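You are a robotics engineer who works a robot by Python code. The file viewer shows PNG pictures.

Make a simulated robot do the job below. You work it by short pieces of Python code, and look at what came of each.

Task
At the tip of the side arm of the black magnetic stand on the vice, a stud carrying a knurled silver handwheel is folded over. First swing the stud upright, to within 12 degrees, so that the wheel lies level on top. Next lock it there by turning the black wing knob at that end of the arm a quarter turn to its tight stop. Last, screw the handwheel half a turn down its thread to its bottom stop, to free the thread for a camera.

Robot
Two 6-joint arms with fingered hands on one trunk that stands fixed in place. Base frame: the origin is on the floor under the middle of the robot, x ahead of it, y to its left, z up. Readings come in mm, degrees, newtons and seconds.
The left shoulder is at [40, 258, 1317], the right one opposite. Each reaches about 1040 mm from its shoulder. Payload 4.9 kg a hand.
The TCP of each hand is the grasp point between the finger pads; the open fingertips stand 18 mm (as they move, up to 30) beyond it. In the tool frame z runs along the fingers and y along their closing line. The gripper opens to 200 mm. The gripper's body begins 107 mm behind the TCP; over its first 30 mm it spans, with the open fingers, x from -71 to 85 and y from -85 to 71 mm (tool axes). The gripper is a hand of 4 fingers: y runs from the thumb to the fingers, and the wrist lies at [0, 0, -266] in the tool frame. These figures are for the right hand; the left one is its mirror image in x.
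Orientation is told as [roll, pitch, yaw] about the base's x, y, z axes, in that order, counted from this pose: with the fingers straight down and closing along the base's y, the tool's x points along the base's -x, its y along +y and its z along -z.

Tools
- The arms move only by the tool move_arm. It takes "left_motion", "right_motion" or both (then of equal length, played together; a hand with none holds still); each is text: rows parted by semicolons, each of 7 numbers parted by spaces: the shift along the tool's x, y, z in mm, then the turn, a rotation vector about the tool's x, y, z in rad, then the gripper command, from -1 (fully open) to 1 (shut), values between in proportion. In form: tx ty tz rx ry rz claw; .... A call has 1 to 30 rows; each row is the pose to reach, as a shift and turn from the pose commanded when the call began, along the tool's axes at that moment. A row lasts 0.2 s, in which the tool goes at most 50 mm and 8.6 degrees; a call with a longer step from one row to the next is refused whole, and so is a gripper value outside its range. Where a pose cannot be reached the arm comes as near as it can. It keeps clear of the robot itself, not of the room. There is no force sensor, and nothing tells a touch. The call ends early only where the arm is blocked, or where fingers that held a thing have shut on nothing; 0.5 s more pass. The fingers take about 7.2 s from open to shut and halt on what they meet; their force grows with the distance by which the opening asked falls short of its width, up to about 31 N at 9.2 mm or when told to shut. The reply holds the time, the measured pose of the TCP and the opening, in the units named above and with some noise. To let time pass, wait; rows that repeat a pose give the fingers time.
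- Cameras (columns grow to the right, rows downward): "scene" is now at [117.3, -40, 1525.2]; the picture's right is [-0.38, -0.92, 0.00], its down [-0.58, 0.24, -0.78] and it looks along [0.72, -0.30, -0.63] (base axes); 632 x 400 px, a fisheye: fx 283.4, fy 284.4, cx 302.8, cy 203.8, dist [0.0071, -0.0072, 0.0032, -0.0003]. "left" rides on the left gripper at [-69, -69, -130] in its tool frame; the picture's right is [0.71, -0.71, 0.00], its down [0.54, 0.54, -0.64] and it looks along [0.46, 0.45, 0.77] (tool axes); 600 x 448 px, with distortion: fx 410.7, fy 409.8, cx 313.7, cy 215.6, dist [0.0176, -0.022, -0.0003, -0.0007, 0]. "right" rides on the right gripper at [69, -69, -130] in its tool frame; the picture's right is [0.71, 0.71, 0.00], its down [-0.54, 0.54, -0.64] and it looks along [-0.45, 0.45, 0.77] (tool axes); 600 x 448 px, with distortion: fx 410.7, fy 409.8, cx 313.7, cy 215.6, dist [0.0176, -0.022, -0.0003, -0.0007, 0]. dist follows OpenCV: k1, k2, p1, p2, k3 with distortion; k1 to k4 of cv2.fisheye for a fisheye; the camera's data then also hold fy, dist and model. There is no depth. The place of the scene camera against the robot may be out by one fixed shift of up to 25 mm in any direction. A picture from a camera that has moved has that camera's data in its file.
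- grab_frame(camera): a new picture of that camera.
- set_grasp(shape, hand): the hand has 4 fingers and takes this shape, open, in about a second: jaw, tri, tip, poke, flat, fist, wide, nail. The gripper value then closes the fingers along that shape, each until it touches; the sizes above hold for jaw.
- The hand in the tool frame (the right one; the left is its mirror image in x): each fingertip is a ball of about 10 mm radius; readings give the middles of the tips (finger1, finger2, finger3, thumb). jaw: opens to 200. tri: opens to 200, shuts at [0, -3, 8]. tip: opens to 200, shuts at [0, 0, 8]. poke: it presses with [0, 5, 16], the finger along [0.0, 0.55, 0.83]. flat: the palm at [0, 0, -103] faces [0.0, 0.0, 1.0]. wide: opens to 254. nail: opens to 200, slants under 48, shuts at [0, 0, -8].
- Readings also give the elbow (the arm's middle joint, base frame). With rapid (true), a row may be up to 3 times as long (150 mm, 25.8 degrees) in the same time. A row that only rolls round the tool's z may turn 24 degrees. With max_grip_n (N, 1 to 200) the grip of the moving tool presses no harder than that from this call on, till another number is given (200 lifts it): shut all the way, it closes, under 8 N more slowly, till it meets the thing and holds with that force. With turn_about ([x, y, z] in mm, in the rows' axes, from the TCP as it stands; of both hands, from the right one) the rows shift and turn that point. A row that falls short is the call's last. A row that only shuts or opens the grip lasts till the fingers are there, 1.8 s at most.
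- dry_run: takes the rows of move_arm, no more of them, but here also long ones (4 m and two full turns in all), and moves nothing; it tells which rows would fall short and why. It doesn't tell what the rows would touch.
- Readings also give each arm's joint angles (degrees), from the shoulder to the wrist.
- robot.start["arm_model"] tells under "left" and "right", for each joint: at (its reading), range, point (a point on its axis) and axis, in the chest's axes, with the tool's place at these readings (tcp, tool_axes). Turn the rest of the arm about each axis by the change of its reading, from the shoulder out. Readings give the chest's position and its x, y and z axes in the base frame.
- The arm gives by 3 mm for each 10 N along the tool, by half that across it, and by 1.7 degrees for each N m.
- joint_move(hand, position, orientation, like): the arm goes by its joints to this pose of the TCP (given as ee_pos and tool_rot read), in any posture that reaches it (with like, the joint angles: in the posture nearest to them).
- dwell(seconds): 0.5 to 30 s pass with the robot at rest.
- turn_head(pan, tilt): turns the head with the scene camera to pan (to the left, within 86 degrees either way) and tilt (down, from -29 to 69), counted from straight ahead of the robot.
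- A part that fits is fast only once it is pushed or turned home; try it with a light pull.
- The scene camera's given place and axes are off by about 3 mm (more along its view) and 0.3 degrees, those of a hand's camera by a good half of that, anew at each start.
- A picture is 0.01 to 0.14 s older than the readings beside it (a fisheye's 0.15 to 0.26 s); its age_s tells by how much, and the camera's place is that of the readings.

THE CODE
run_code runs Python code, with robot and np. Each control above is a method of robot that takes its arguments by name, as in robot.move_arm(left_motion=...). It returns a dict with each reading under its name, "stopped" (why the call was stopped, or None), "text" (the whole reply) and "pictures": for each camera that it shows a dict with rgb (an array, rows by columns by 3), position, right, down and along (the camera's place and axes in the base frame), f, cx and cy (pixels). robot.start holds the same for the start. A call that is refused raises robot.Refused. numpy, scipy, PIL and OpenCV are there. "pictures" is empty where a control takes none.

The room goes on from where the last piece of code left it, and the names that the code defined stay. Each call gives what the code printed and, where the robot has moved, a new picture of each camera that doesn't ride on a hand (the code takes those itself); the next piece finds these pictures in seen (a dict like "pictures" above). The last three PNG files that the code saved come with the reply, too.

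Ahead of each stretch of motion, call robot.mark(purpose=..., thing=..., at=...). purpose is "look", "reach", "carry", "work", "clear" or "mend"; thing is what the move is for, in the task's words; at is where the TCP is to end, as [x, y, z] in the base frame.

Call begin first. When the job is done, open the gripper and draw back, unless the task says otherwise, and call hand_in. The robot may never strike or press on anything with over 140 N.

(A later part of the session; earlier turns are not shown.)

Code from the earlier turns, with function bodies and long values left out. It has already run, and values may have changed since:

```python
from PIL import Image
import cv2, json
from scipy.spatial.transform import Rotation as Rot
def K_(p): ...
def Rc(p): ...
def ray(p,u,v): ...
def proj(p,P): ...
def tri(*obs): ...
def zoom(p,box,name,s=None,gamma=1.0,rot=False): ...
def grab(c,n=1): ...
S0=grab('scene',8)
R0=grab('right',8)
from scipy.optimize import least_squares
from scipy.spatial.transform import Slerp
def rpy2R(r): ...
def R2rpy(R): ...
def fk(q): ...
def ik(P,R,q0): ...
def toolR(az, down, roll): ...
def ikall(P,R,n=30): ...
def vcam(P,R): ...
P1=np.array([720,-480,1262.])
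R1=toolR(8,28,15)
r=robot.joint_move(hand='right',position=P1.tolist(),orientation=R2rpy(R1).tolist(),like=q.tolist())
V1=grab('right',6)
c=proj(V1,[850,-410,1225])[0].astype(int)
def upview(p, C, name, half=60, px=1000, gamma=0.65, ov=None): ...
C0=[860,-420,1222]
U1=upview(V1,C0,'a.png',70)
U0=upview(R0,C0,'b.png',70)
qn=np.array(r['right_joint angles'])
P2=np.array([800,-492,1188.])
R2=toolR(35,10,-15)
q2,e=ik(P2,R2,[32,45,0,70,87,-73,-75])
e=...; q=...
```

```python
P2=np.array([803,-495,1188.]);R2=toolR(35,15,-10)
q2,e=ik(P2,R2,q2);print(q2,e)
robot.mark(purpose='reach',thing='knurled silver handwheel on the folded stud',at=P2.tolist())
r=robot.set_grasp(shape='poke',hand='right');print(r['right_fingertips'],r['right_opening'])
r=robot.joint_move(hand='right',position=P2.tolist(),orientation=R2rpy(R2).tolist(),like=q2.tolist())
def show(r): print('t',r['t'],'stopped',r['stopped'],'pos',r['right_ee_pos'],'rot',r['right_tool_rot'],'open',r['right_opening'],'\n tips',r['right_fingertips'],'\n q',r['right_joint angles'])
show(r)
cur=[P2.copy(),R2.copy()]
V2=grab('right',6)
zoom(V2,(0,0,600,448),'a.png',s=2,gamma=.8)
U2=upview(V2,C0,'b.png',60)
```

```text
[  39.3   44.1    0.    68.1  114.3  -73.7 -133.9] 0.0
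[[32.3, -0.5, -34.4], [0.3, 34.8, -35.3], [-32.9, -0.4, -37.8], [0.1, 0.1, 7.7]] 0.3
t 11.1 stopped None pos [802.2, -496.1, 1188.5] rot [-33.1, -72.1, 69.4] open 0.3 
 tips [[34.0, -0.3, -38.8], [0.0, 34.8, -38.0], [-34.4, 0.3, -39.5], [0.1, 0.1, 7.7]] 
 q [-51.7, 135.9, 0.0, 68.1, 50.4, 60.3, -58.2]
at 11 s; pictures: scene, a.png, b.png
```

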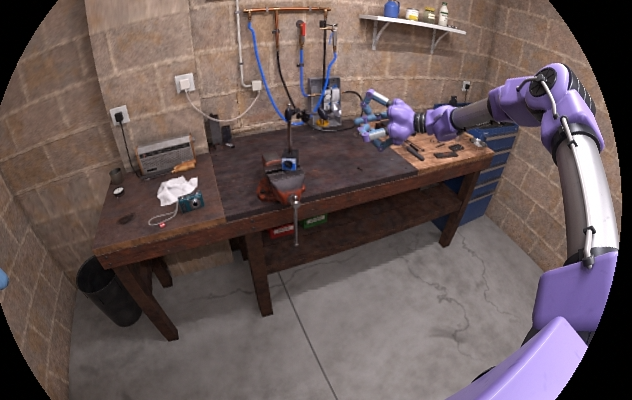

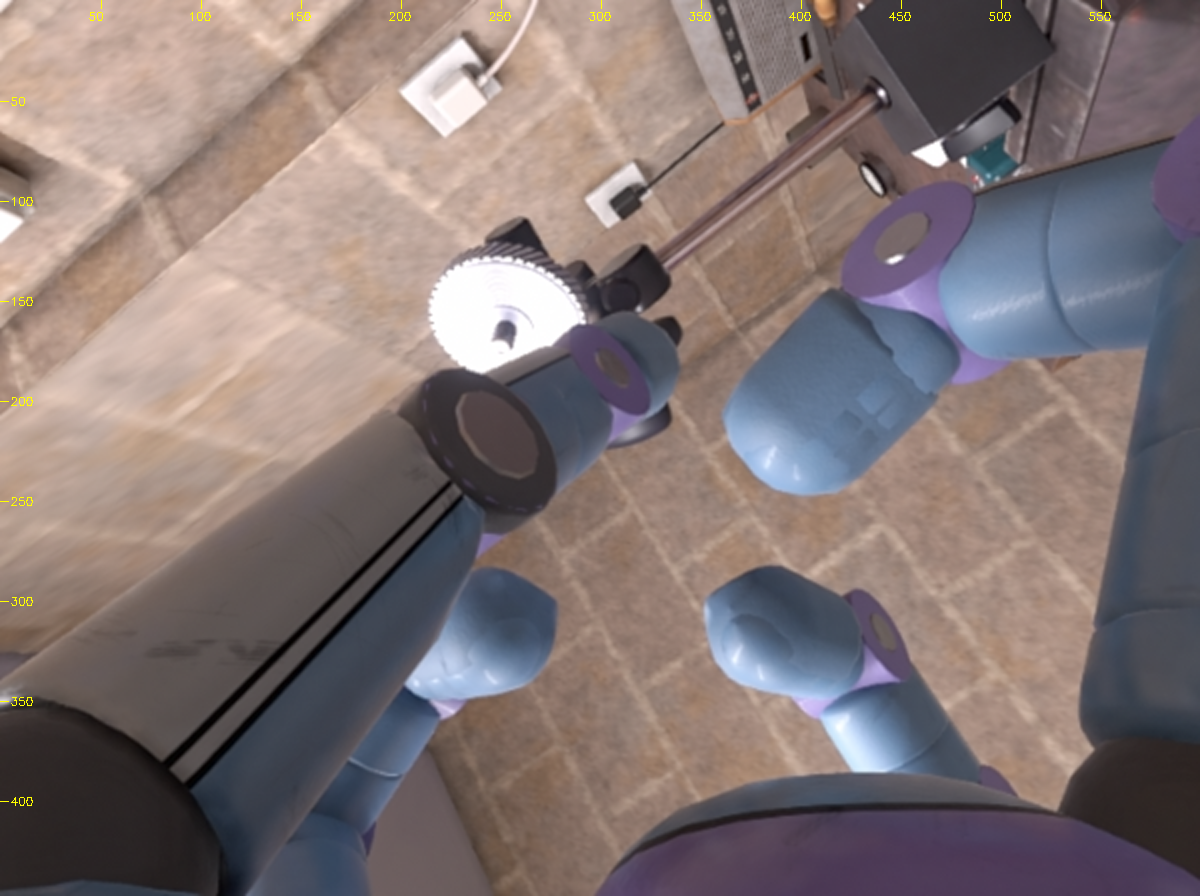

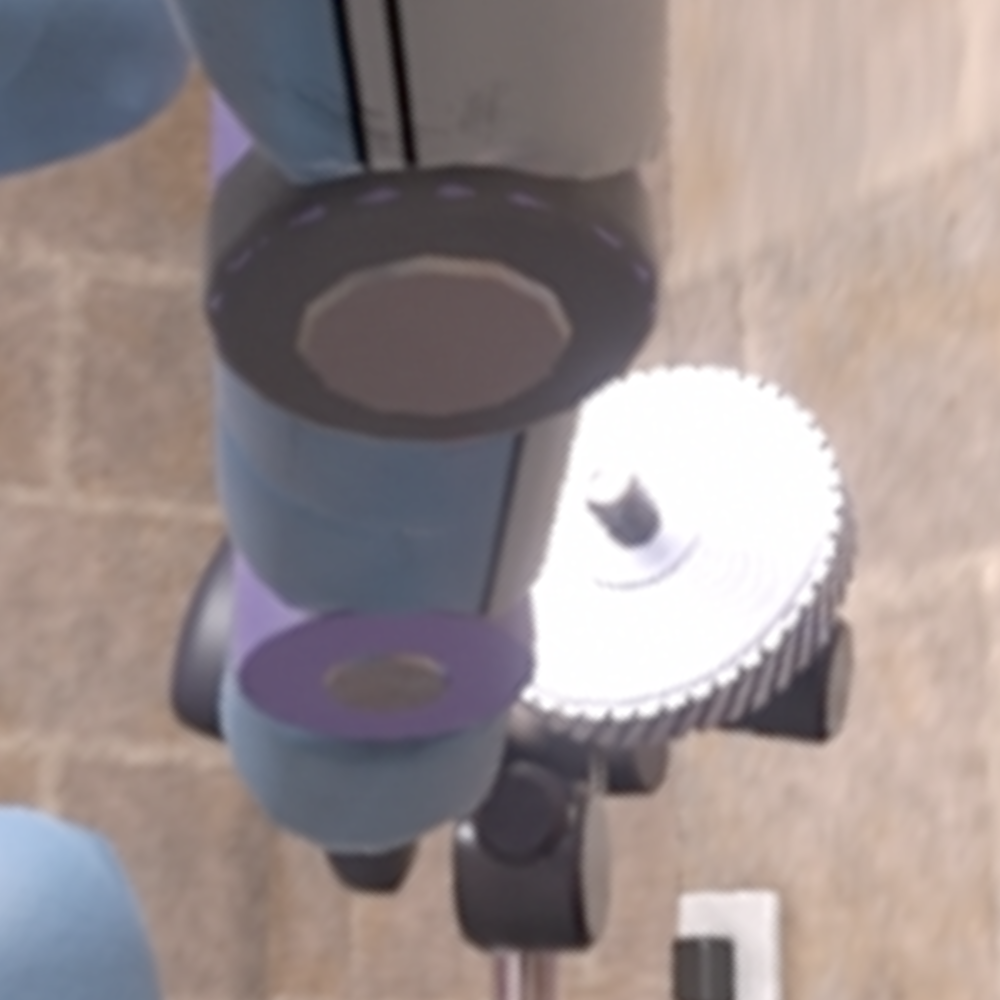

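```python
print(r['text'][-700:])
rim=[(U2,[(660,368),(710,367),(770,385),(815,425),(840,480),(840,540),(815,600),(760,662),(700,700),(620,718),(560,712),(525,695),(600,388)]),
(U1,[(690,400),(760,414),(820,460),(852,520),(856,570),(835,635),(790,683),(700,713),(630,697),(575,650),(545,585),(545,510),(580,452),(635,413)]),
(U0,[(710,396),(790,418),(845,472),(866,555),(845,635),(790,693),(710,717),(630,697),(578,640),(558,560),(577,475),(630,418)])]
def dirv(az,el): a,e=np.radians([az,el]);return np.array([np.cos(a)*np.cos(e),np.sin(a)*np.cos(e),np.sin(e)])
def circ(c,n,R,N=360):
    n=np.array(n,float);u=np.cross(n,[0,0,1.]) if abs(n[2])<.9 else np.cross(n,[1.,0,0]);u/=np.linalg.norm(u);v=np.cross(n,u);t=np.linspace(0,2*np.pi,N,endpoint=False)
    return np.array(c)+R*(np.cos(t)[:,None]*u+np.sin(t)[:,None]*v)
def polyd(Q,p):
    A=Q;B=np.roll(Q,-1,0);d=B-A;t=np.clip(((p-A)*d).sum(1)/((d*d).sum(1)+1e-12),0,1);return np.linalg.norm(A+t[:,None]*d-p,axis=1).min()
def f(x):
    o=[]
    for k,(v,ps) in enumerate(rim):
        Q=proj(v,circ(x[:3],dirv(x[3],x[4]),x[5]))+x[6+2*k:8+2*k]
        o+=[polyd(Q,np.array(p,float)) for p in ps]
    return np.r_[o,x[6:]*.3]
s=least_squares(f,[867,-447,1214,215,25,22,0,0,0,0,0,0]);print(s.x,np.abs(s.fun).max())
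W0=s.x[:3];N0=dirv(*s.x[3:5]);RW=s.x[5]
print('col base',tri((R0,370.5,319),(V1,476,6),(V2,440,47)))
print('tip',tri((U0,730,553),(U1,718,538),(U2,608,487)))
print(V2['position'],proj(V2,np.array(r['right_ee_pos'])+rpy2R(r['right_tool_rot'])@[0,0,7.7]))
c=proj(V2,W0)[0].astype(int)
zoom(V2,(200,90,350,240),'a.png',gamma=.6)
S1=grab('scene',12)
zoom(S1,(275,85,395,155),'b.png',gamma=.7)
```

```text
[0.0, 0.1, 0.0]
left_opening: 199.7
left_shape: jaw
left_fingertips: [[-110.4, 0.1, 8.5], [-0.2, 109.5, 7.5], [109.4, 0.1, 7.4], [0.3, -109.7, 8.5]]
left_joint angles: [24.2, 145.7, 0.0, 122.5, -64.0, 104.8, -105.4]
left_elbow: [-57.3, 467.8, 1612.8]
right_ee_pos: [802.2, -496.1, 1188.5]
right_tool_rot: [-33.1, -72.1, 69.4]
right_opening: 0.3
right_shape: poke
right_fingertips: [[34.0, -0.3, -38.8], [0.0, 34.8, -38.0], [-34.4, 0.3, -39.5], [0.1, 0.1, 7.7]]
right_joint angles: [-51.7, 135.9, 0.0, 68.1, 50.4, 60.3, -58.2]
right_elbow: [268.3, -517.9, 1459.0]
chest position: [-0.3, -0.0, 1317.6]
chest axes: [[1.0, 0.0, -0.0001], [0.0, 1.0, 0.0], [0.0001, 0.0, 1.0]]
head pan, tilt: [-22.4, 39.0]
[ 865.526 -446.837 1214.443  212.845   20.479   22.37   -19.102    7.045    5.395   -4.92    17.996   -2.507] 6.35868529365931
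col base (array([ 926.2, -314.7, 1055.1]), [2.5, 0.8, 3.1])
tip (array([ 856.5, -453. , 1218.7]), [2.7, 0.4, 2.6])
[ 732.9 -640.5 1167.8] [[310.783 180.097]]
at 11 s; pictures: a.png, b.png
```

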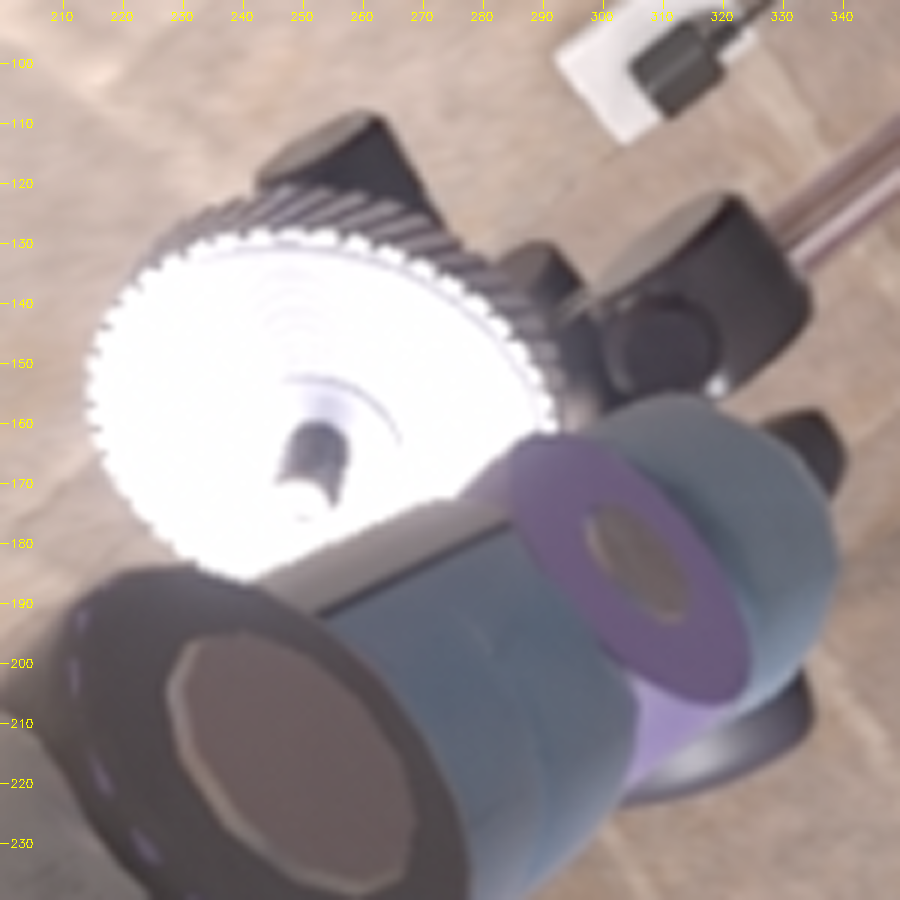

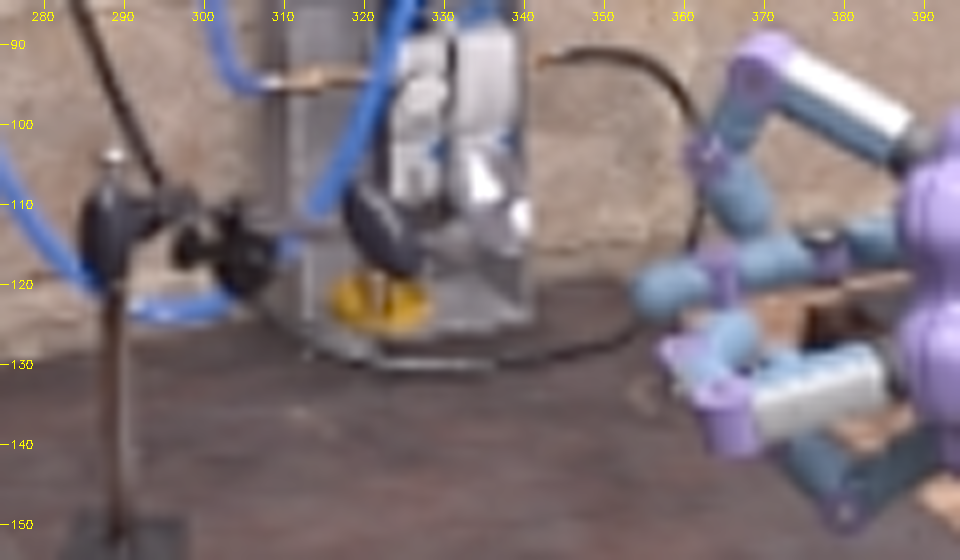

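```python
hd=dirv(122.8,0)
for L in [20,25,30,35]:
    H=W0-L*N0
    print(L,H.round(1),'U1',(proj(U1,[H+30*hd,H+20*hd])+s.x[8:10]).round().tolist(),'U0',(proj(U0,[H+30*hd,H+20*hd])+s.x[10:12]).round().tolist(),'U2',(proj(U2,[H-6*hd,H-10*hd])+s.x[6:8]).round().tolist())
c=proj(V1,[870,-410,1210])[0].astype(int)
A1=upview(V1,[870,-412,1210],'a.png',40,gamma=.45)
A0=upview(R0,[870,-412,1210],'b.png',40,gamma=.45)
def rows(poses,base=None):
    P0,Rb=base or cur;o=[]
    for P,R,g in poses:
        t=Rb.T@(np.array(P)-P0);w=Rot.from_matrix(Rb.T@R).as_rotvec()
        o.append(' '.join('%.2f'%a for a in t)+' '+' '.join('%.5f'%a for a in w)+' %.4f'%g)
    return '; '.join(o)
d=robot.dry_run(right_motion=rows([([865,-447,1180],R2,1),([860,-450,1220],R2,1)]));print(d['text'])
d=robot.dry_run(right_motion=rows([([780,-420,1220],toolR(-10,5,-20),1),([825,-345,1213],toolR(-57,0,-35),1)]));print(d['text'])
```

```text
20 [ 881.3 -436.7 1207.4] U1 [[466.0, 591.0], [534.0, 589.0]] U0 [[473.0, 563.0], [541.0, 555.0]] U2 [[758.0, 618.0], [791.0, 616.0]]
25 [ 885.2 -434.1 1205.7] U1 [[461.0, 598.0], [529.0, 597.0]] U0 [[466.0, 558.0], [533.0, 551.0]] U2 [[773.0, 639.0], [805.0, 636.0]]
30 [ 889.1 -431.6 1203.9] U1 [[457.0, 606.0], [524.0, 605.0]] U0 [[459.0, 554.0], [525.0, 546.0]] U2 [[786.0, 658.0], [819.0, 656.0]]
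35 [ 893.1 -429.1 1202.2] U1 [[453.0, 613.0], [519.0, 612.0]] U0 [[451.0, 550.0], [518.0, 542.0]] U2 [[800.0, 678.0], [832.0, 676.0]]
every row is in reach
right fingertips at the last pose, as now bent (base frame): [[825.0, -481.0, 1198.0], [809.0, -444.0, 1224.0], [833.0, -461.0, 1263.0], [866.0, -446.0, 1218.0]]
right hand would fall short: row 1, 2 (row 1: joint 2 at its end (1 is at the shoulder); short by 13.0 mm and 7.0 degrees; another posture of the arm reaches the last pose)
right fingertips at the last pose, as now bent (base frame): [[787.0, -323.0, 1185.0], [828.0, -298.0, 1193.0], [821.0, -301.0, 1242.0], [829.0, -352.0, 1213.0]]
at 11 s; pictures: scene, a.png, b.png
```

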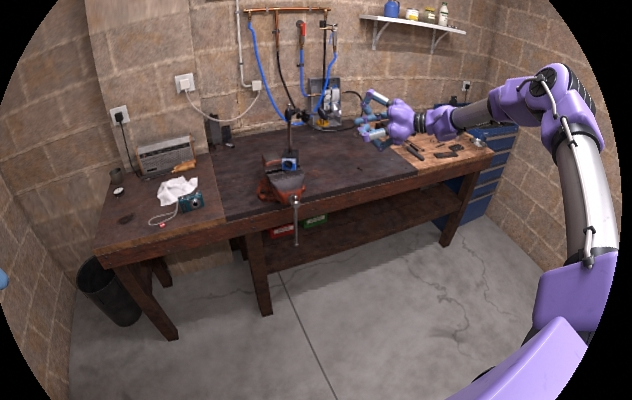

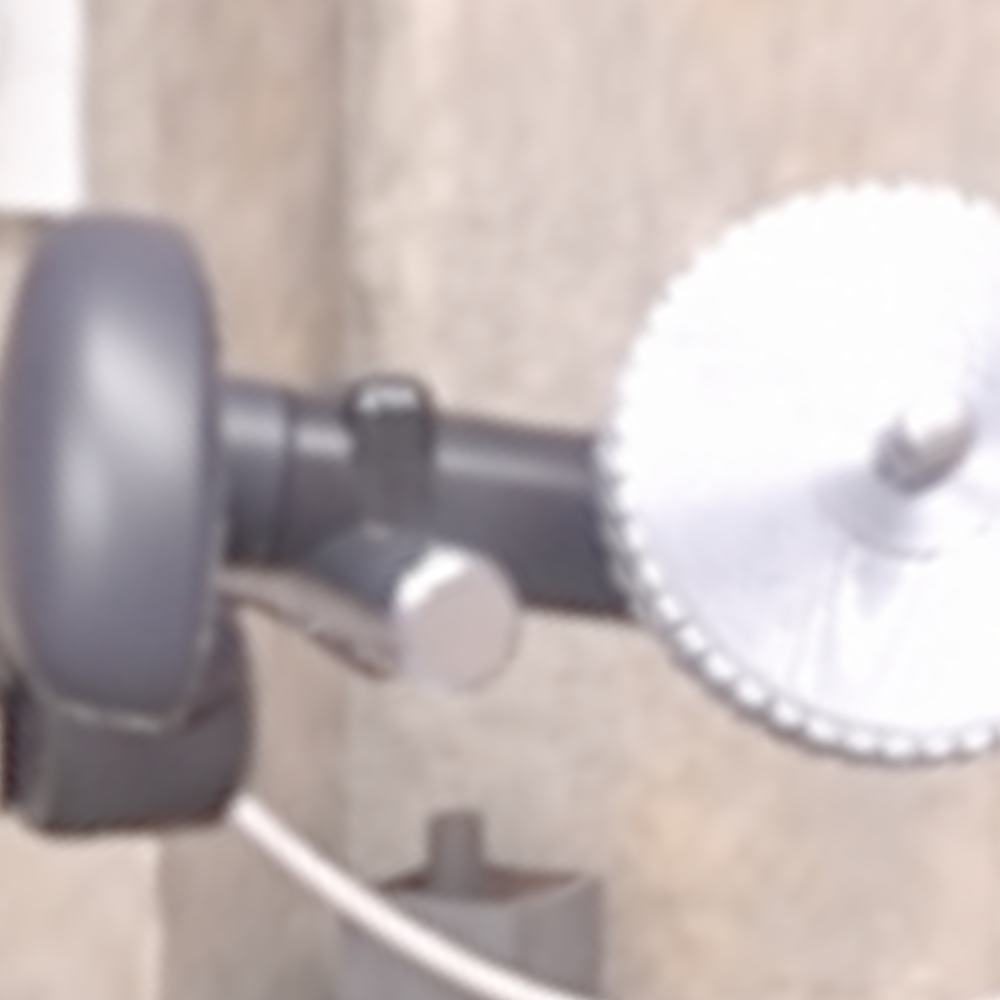

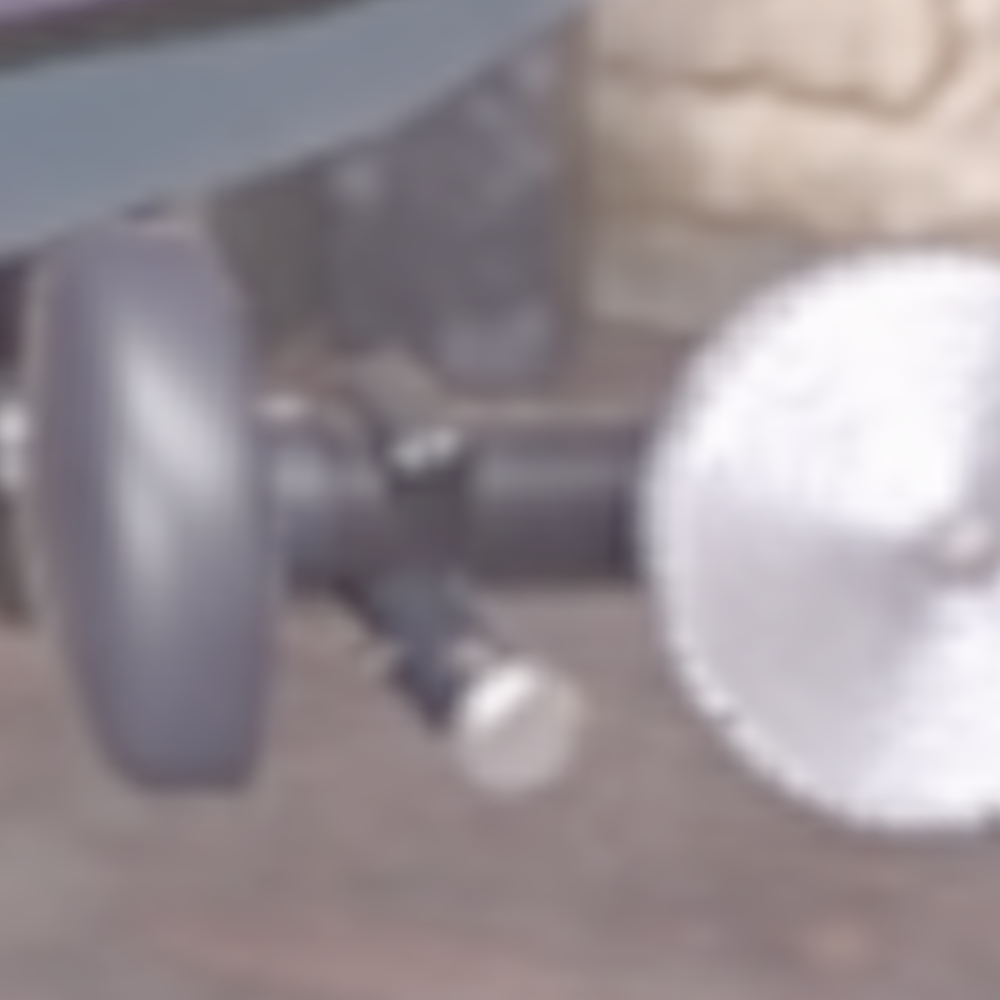

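```python
H=W0-31*N0
F=dirv(214,0);Z=np.array([0,0,1.])
TIP=np.array([0,0,7.7])
def ballpos(el,n,t):
    e=np.radians(el);return H+n*(np.cos(e)*F+np.sin(e)*Z)+t*(np.sin(e)*F-np.cos(e)*Z)
def swing(el):
    k=(el-20)/70;return ballpos(el,23-5*k,32.3-2*k)
def go(poses,dry=True,**kw):
    global cur
    m=rows(poses)
    if dry:
        d=robot.dry_run(right_motion=m)
        if 'every row is in reach' not in d['text']: print(d['text']);raise Exception('short')
    r=robot.move_arm(right_motion=m,**kw);show(r)
    cur=[np.array(poses[-1][0],float),poses[-1][1].copy()]
    return r
B0=cur[0]+R2@TIP;Bs=swing(20)-5*Z
path=[B0+(Bs-B0)*np.array([k,k,min(1,k*1.8)]) for k in [.15,.35,.55,.75,.9,1]]
path+=[swing(e) for e in np.arange(17,69,4)]
print(np.array(path).round(1)[[5,6,10,-1]])
poses=[(b-R2@TIP,R2,1) for b in path]
robot.mark(purpose='work',thing='stud with the handwheel: swing it upright',at=poses[-1][0].tolist())
r=go(poses)
V3=grab('right',6);S3=grab('scene',10)
U3=upview(V3,[878,-438,1220],'a.png',50,gamma=.8)
zoom(S3,(275,80,375,150),'b.png',gamma=.7)
zoom(V3,(0,0,600,448),'c.png',s=2,gamma=.8)
```

```text
[[ 862.8 -449.4 1176.1]
 [ 863.7 -448.8 1179.4]
 [ 860.2 -451.2 1188.8]
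 [ 859.7 -451.5 1208.4]]
t 15.4 stopped None pos [851.8, -456.5, 1210.7] rot [-32.8, -72.1, 69.1] open 0.3 
 tips [[34.0, -0.3, -38.8], [0.0, 34.8, -38.0], [-34.4, 0.3, -39.5], [0.0, 3.2, 6.4]] 
 q [-56.0, 144.2, 0.0, 61.8, 56.6, 60.3, -54.1]
at 16 s; pictures: scene, a.png, b.png, c.png
```

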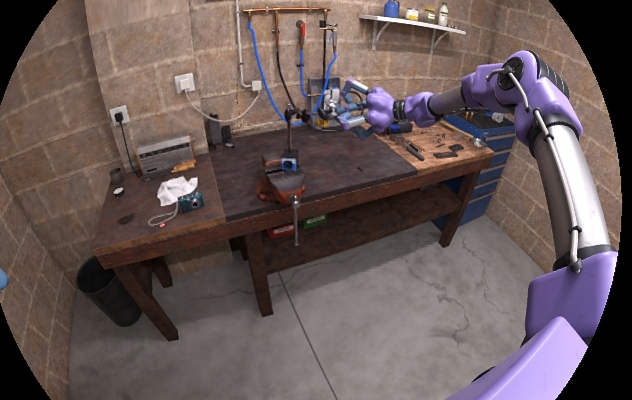

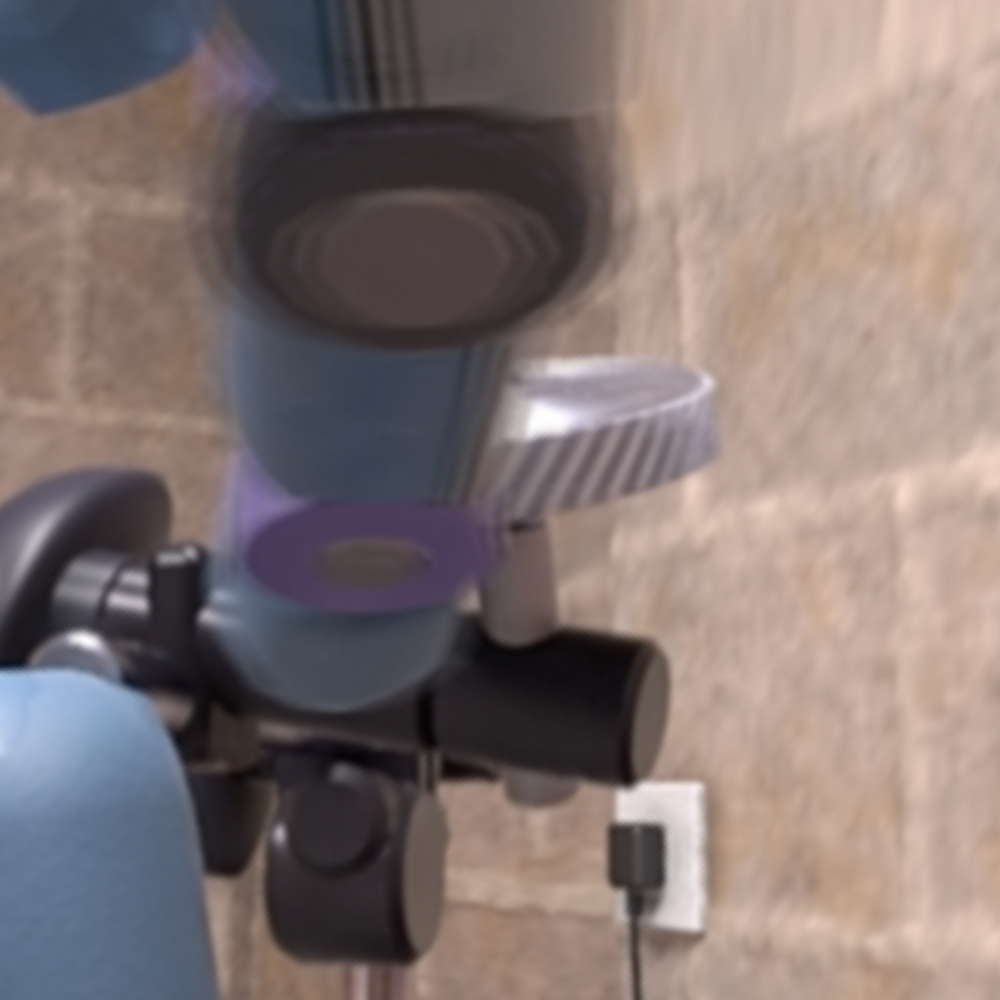

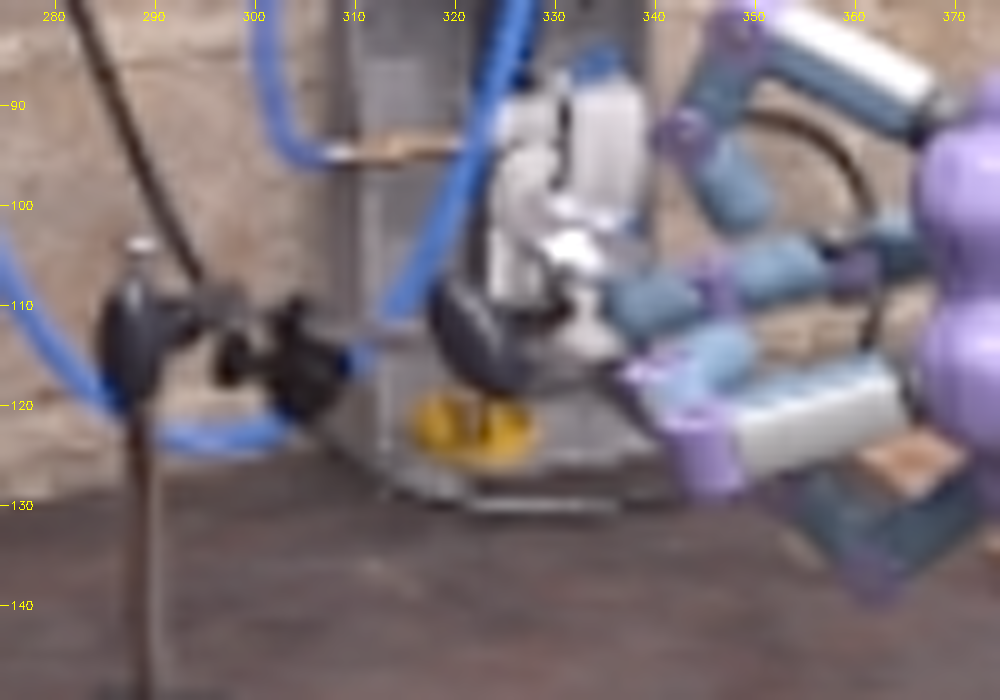

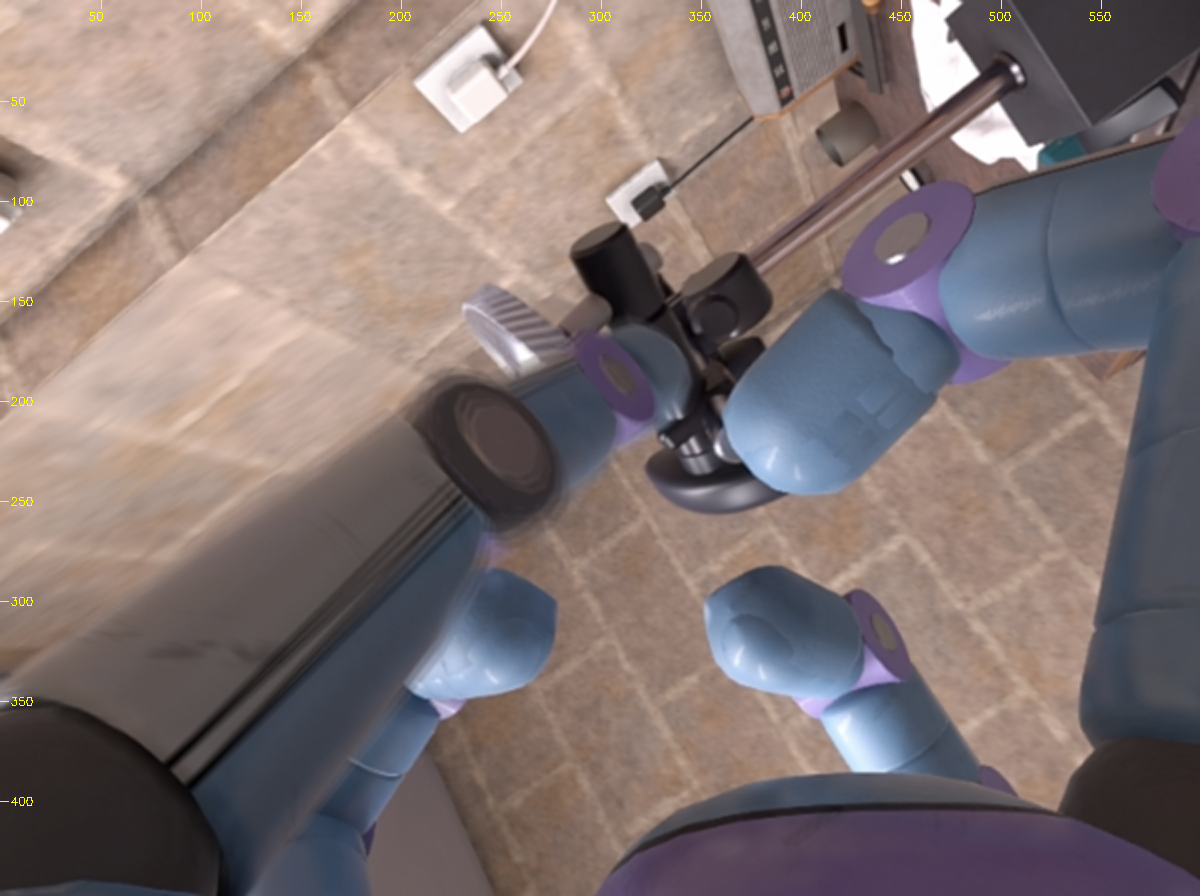

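```python
for i in range(6):
    g=robot.grab_frame(camera='right');print(g.get('t'),g.get('right_fingertips'),g.get('right_ee_pos'))
V3=grab('right',3)
U3=upview(V3,[878,-438,1220],'a.png',50,gamma=.8)
AX=np.array([-0.654,0.740,0.163]);AX/=np.linalg.norm(AX)
def wheel_ov(ang,off=np.zeros(3),L=31):
    n=Rot.from_rotvec(AX*np.radians(ang)).apply(N0);print(ang,n,np.degrees(np.arccos(n[2])))
    return [circ(H+off+L*n,n,RW,60),circ(H+off+(L-7.5)*n,n,RW,60),np.array([H+off+k*AX for k in range(-12,60,3)]),np.array([H+off+k*n for k in range(-10,42,2)])]
_=upview(V3,[878,-438,1220],'b.png',50,gamma=.8,ov=wheel_ov(45))
```

```text
None None None
None None None
None None None
None None None
None None None
None None None
45 [-0.353 -0.246  0.903] 25.457369200468904
at 16 s; pictures: a.png, b.png
```

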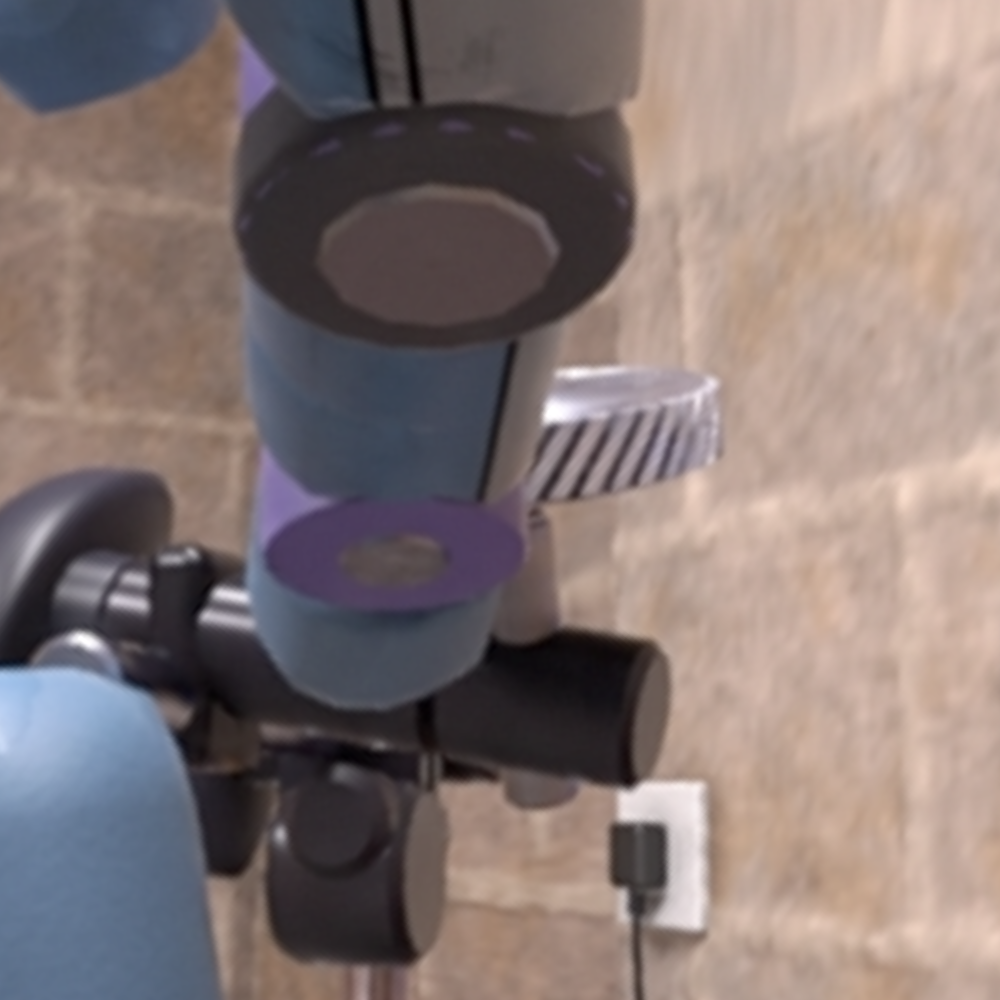

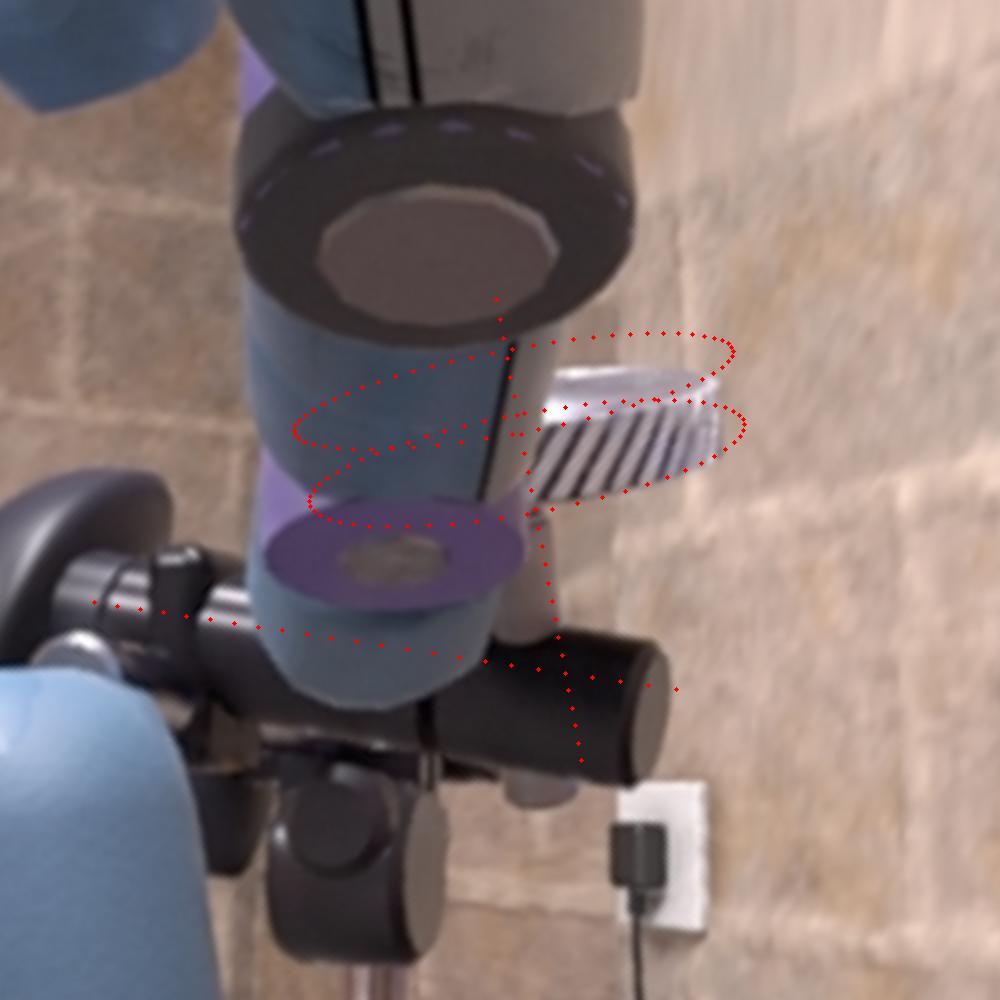

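```python
poses=[]
for k,e in enumerate(np.linspace(65,85,9)[1:]):
    R=toolR(35+3*(k+1)/8,15,-10);poses.append((swing(e)-R@TIP,R,1))
robot.mark(purpose='work',thing='stud with the handwheel: swing it upright',at=poses[-1][0].tolist())
r=go(poses)
import time
time.sleep(1.0)
V4=grab('right',5);S4=grab('scene',10)
U4=upview(V4,[885,-434,1220],'a.png',50,gamma=.8)
off=-2.7*U3['right']+2.2*U3['down']
_=upview(V4,[885,-434,1220],'b.png',50,gamma=.8,ov=wheel_ov(68,off))
zoom(S4,(275,80,375,150),'c.png',gamma=.9)
```

```text
t 18.2 stopped None pos [857.2, -454.7, 1222.0] rot [-32.6, -72.0, 72.1] open 0.3 
 tips [[34.0, -0.3, -38.8], [0.0, 34.8, -38.0], [-34.4, 0.3, -39.5], [0.5, 0.2, 8.4]] 
 q [-58.3, 145.2, 0.0, 56.3, 52.4, 65.7, -51.6]
68 [-0.058 -0.007  0.998] 3.3600010672795375
at 18 s; pictures: scene, a.png, b.png, c.png
```

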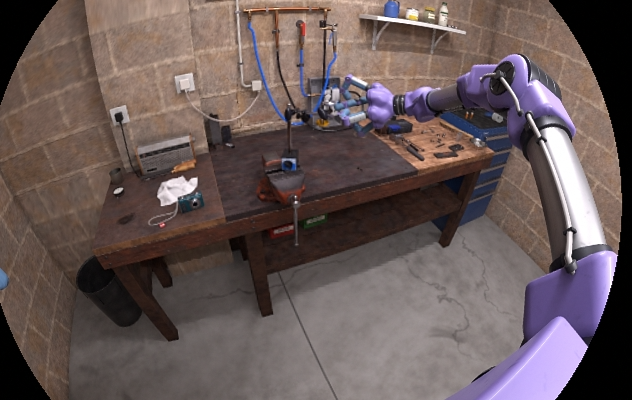

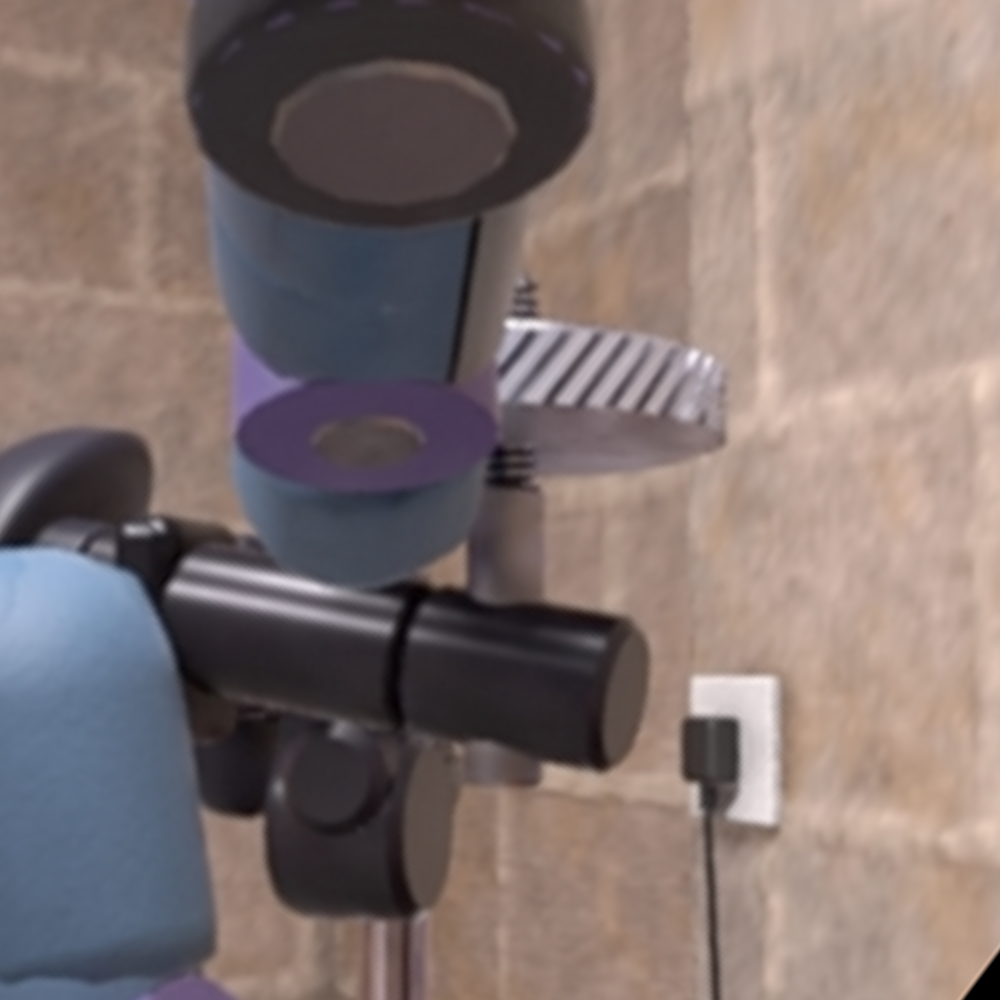

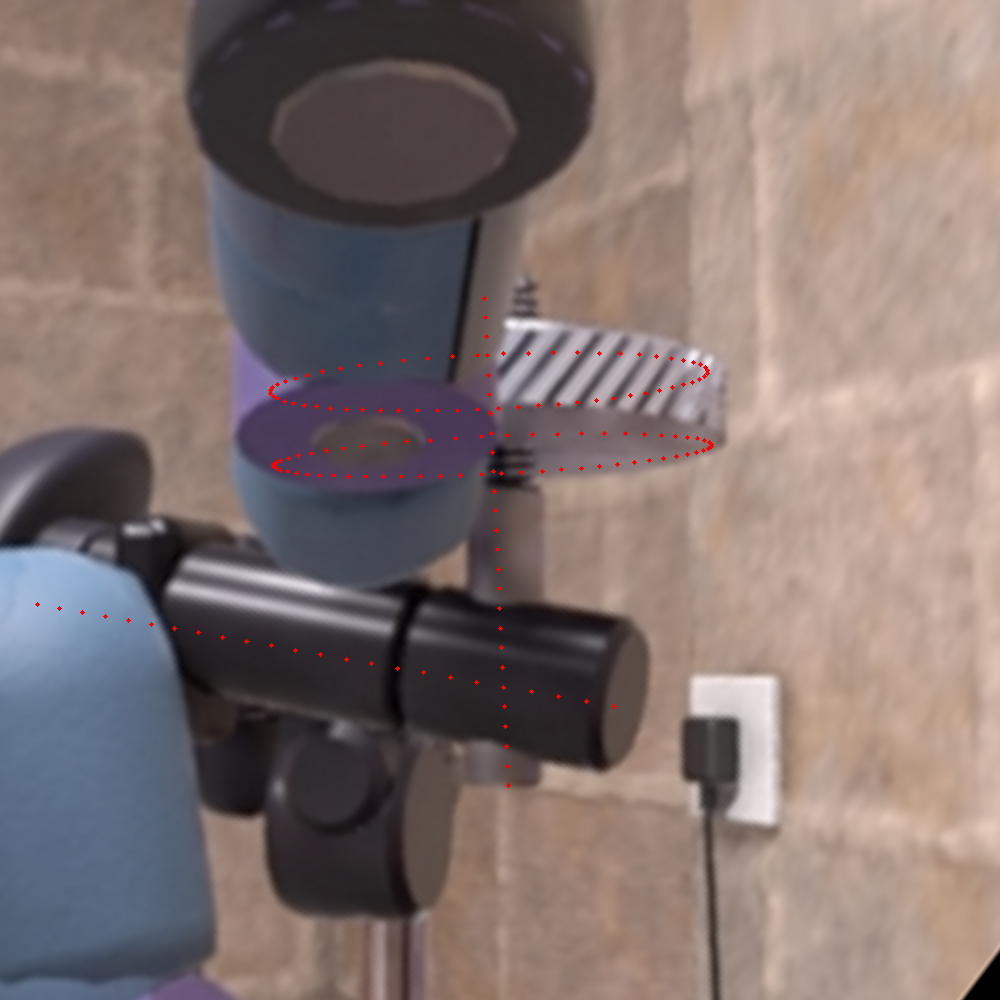

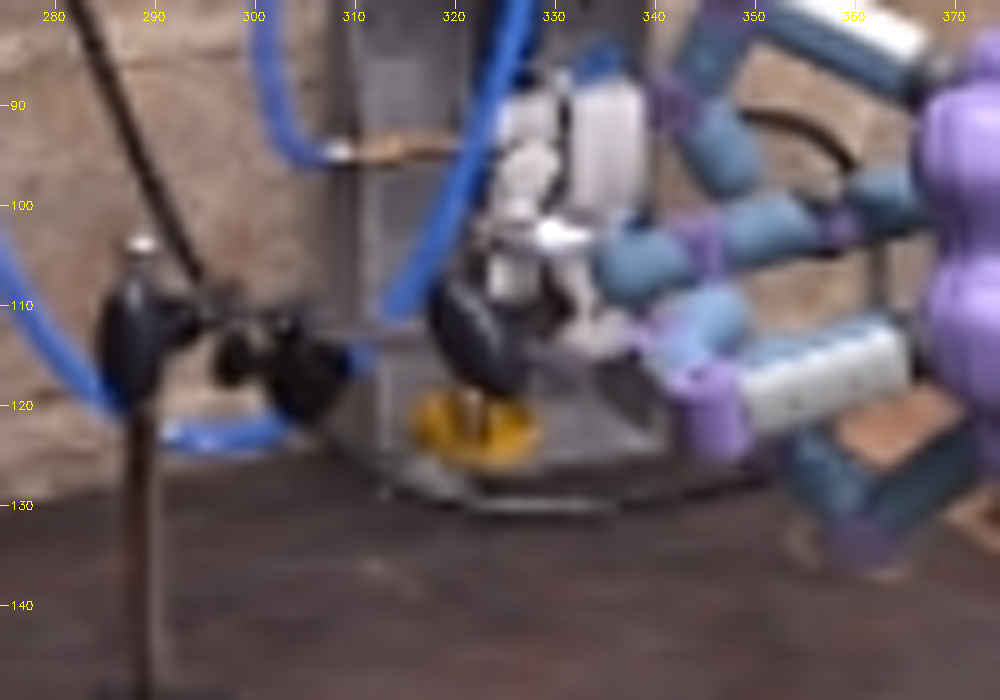

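```python
Pm=np.array(r['right_ee_pos']);Rm=rpy2R(r['right_tool_rot'])
print(Rm.T@(V4['position']-Pm))
a=cv2.resize((255*(V4['rgb']/255)**.8).astype(np.uint8),None,fx=2,fy=2,interpolation=cv2.INTER_CUBIC)
for t in r['right_fingertips']:
    c=Pm+Rm@np.array(t);n=c-V4['position'];n/=np.linalg.norm(n)
    for u in proj(V4,circ(c,n,10.05,40)): cv2.circle(a,(int(2*u[0]+1),int(2*u[1]+1)),1,(255,0,0),-1)
Image.fromarray(a).save('a.png')
KN=np.array([852,-388,1213.])
Pb=np.array([765,-505,1232.]);Rb=toolR(25,15,-10)
qb,e=ik(Pb,Rb,r['right_joint angles']);print(qb,e)
for ro in [-35,-125,55]:
  Rk=toolR(-48.5,9.4,ro);Pk=KN+110*AX
  for qk in ikall(Pk,Rk,20):
    qe,e=ik(KN,toolR(-48.5,9.4,ro+100),qk+np.array([0,0,0,0,0,0,100]))
    print(ro,qk,'end',qe,e)
    print('   ',[fk(qb*(1-s)+qk*s)[0].round().astype(int).tolist() for s in np.linspace(0,1,11)])
```

```text
[  68.796  -68.351 -129.253]
[-31.6 124.5   0.   86.3  50.2  34.7 -52.7] 0.0
-35 [ 36.3 -21.8   0.   91.1  82.3  76.4  74.3] end [ 44.1  -7.1   0.   81.4  99.   78.  172. ] 26.9
    [[765, -506, 1233], [738, -567, 1271], [708, -618, 1291], [680, -657, 1293], [660, -680, 1278], [653, -682, 1251], [661, -661, 1219], [684, -612, 1191], [718, -535, 1178], [754, -432, 1190], [780, -306, 1231]]
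-35 [ 36.3 -21.8   0.   91.1 -54.7 -76.4 -62.7] end [ 44.5  -7.7   0.   77.  -44.1 -74.6  43.3] 0.0
    [[765, -506, 1233], [738, -591, 1205], [717, -650, 1163], [708, -680, 1115], [714, -682, 1071], [732, -657, 1040], [759, -610, 1029], [785, -546, 1043], [803, -469, 1084], [804, -388, 1148], [780, -306, 1231]]
-125 [  36.3  -21.8    0.    91.1  -54.7  -76.4 -152.8] end [ 44.5  -7.7   0.   76.9 -44.1 -74.6 -46.7] 0.0
    [[765, -506, 1233], [738, -591, 1205], [717, -650, 1163], [708, -680, 1115], [714, -682, 1071], [732, -657, 1040], [759, -610, 1029], [785, -546, 1043], [803, -469, 1084], [804, -388, 1148], [780, -306, 1231]]
-125 [ 36.3 -21.8   0.   91.1  82.3  76.4 -15.7] end [44.5 -7.7  0.  76.9 94.2 74.6 91.6] 0.0
    [[765, -506, 1233], [738, -567, 1271], [708, -618, 1291], [680, -657, 1293], [660, -680, 1278], [653, -682, 1251], [661, -661, 1219], [684, -612, 1191], [718, -535, 1178], [754, -432, 1190], [780, -306, 1231]]
55 [ 36.3 -21.8   0.   91.1 -54.7 -76.4  27.2] end [ 44.5  -7.7   0.   77.  -44.1 -74.6 133.3] 0.0
    [[765, -506, 1233], [738, -591, 1204], [717, -650, 1163], [708, -680, 1115], [714, -682, 1071], [732, -657, 1040], [759, -610, 1029], [785, -546, 1043], [803, -469, 1084], [804, -388, 1148], [780, -306, 1231]]
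55 [ 36.3 -21.8   0.   91.1  82.3  76.4 164.3] end [ 56.5   0.6   0.  100.9  72.2 164.  172. ] 285.7
    [[765, -506, 1233], [738, -567, 1271], [708, -618, 1291], [680, -657, 1293], [660, -680, 1278], [653, -682, 1251], [661, -661, 1219], [684, -612, 1191], [718, -536, 1178], [754, -432, 1190], [780, -306, 1231]]
at 18 s; pictures: a.png
```

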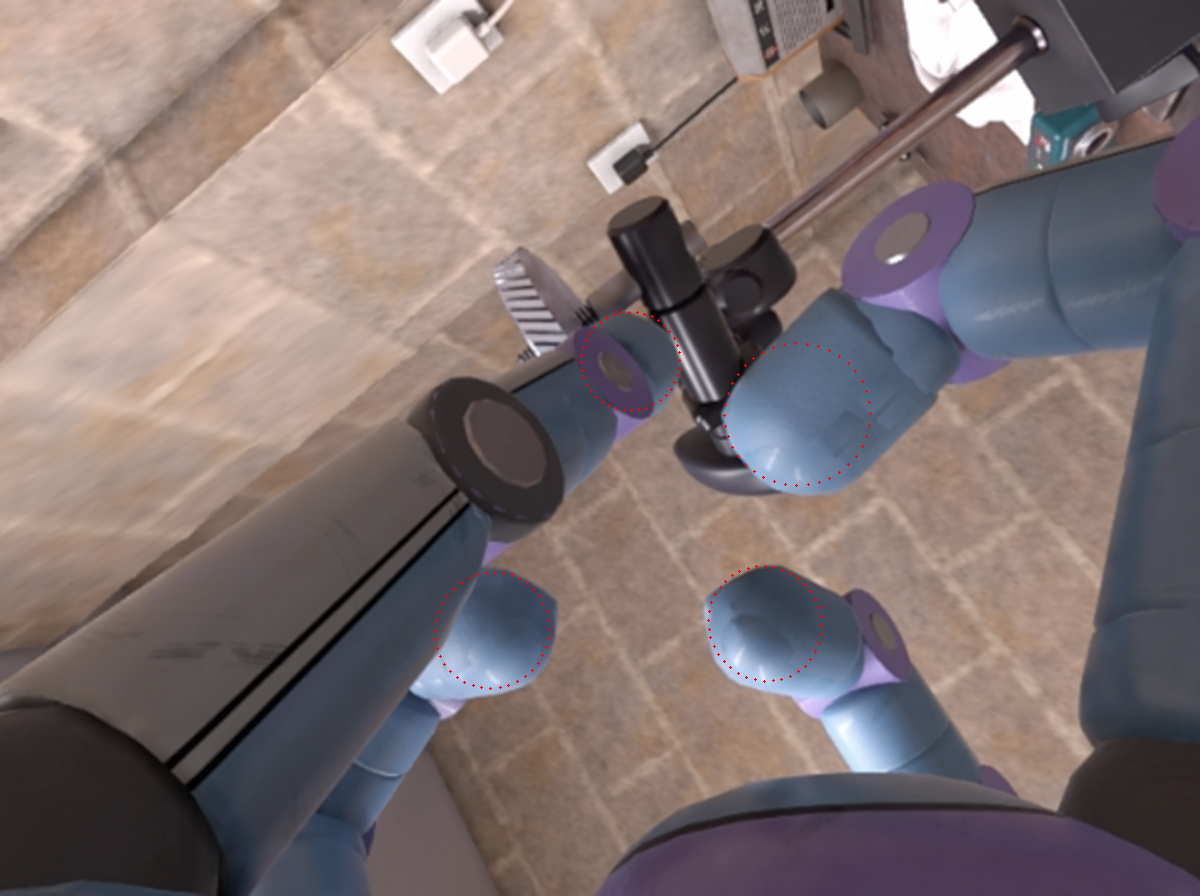

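```python
qnow=np.array(r['right_joint angles'])
Rk=toolR(-48.5,9.4,-80);Pk=KN+115*AX
qk,e=ik(Pk,Rk,[36,-21,0,91,-55,-76,-108]);print(qk,e)
def evalpath(qa,qb):
    P=np.array([fk(qa*(1-s)+qb*s)[0] for s in np.linspace(0,1,21)])
    d=P[-1]-P[0];t=np.clip((P-P[0])@d/(d@d),0,1)
    return np.linalg.norm(P-P[0]-t[:,None]*d,axis=1).max(),min(P[0,2],P[-1,2])-P[:,2].min(),np.linalg.norm(np.diff(P,axis=0),axis=1).sum(),np.linalg.norm(P-[850,-415,1210],axis=1).min()
def follow(P0,R0_,P1,R1_,q,n=8):
    sl=Slerp([0,1],Rot.from_matrix([R0_,R1_]));em=0;jump=0
    for s in np.linspace(0,1,n+1)[1:]:
        qq,e=ik(P0+(np.array(P1)-P0)*s,sl(s).as_matrix(),q);em=max(em,e);jump=max(jump,np.abs(qq-q).max());q=qq
    return q,em,jump
res=[]
for P in [(740,-500,1240),(700,-500,1240),(670,-470,1240),(700,-460,1240),(650,-480,1240)]:
  for az in [5,15,25]:
    for dn in [15,25]:
        qb,e,j=follow(cur[0],cur[1],P,toolR(az,dn,-20),qnow)
        if e<1: res.append((P,az,dn,qb,j,np.round(evalpath(qb,qk))))
for x in sorted(res,key=lambda x:x[5][1])[:14]: print(*x)
```

```text
[  35.9  -22.6    0.    91.6  -55.4  -76.3 -108. ] 0.0
(700, -500, 1240) 15 25 [ -1.2  98.3   0.  104.2 -86.3  25.2  61.1] 60.599999999999994 [106.   0. 397.  80.]
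(700, -460, 1240) 15 25 [ -6.7 107.8   0.  108.6 -91.1  15.4  79.2] 74.8 [140.   1. 476.  84.]
(700, -460, 1240) 25 15 [ -3.5  93.3   0.  103.7 -47.2  17.9  18.6] 79.80000000000001 [118.  13. 408.  66.]
(700, -460, 1240) 25 25 [-10.  110.2   0.  101.9 -30.3  19.6  13.7] 39.8 [149.  30. 489.  68.]
(700, -500, 1240) 25 25 [ -8.5 106.2   0.   96.9 -34.1  26.3  10.3] 36.4 [118.  35. 450.  61.]
(700, -460, 1240) 5 25 [ -8.5 113.6   0.  113.7  52.2 -21.1 -36.7] 66.69999999999999 [156.  64. 520.  71.]
(700, -500, 1240) 5 25 [ -2.7 101.8   0.  109.9  71.6 -26.8 -63.7] 39.9 [129.  84. 458.  68.]
(740, -500, 1240) 15 25 [-18.6 121.    0.   97.3   4.9   9.2  -4.2] 28.9 [174.  87. 606.  70.]
(740, -500, 1240) 5 25 [-17.7 123.4   0.  103.1  37.   -7.4 -21.3] 69.5 [177.  96. 615.  73.]
(740, -500, 1240) 25 25 [-22.8 122.5   0.   89.8  14.9  26.8 -26.2] 12.1 [202. 129. 657.  71.]
(740, -500, 1240) 15 15 [-18.9 114.2   0.   99.8  73.6  10.6 -79.9] 8.799999999999999 [175. 148. 567.  78.]
(740, -500, 1240) 25 15 [-23.6 117.2   0.   91.8  38.5  27.6 -53.9] 6.799999999999997 [202. 156. 639.  76.]
(740, -500, 1240) 5 15 [ -18.3  116.6    0.   105.9  154.4   16.2 -158.1] 37.3 [172. 157. 470.  90.]
at 18 s; pictures: none, as the robot has not moved
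```

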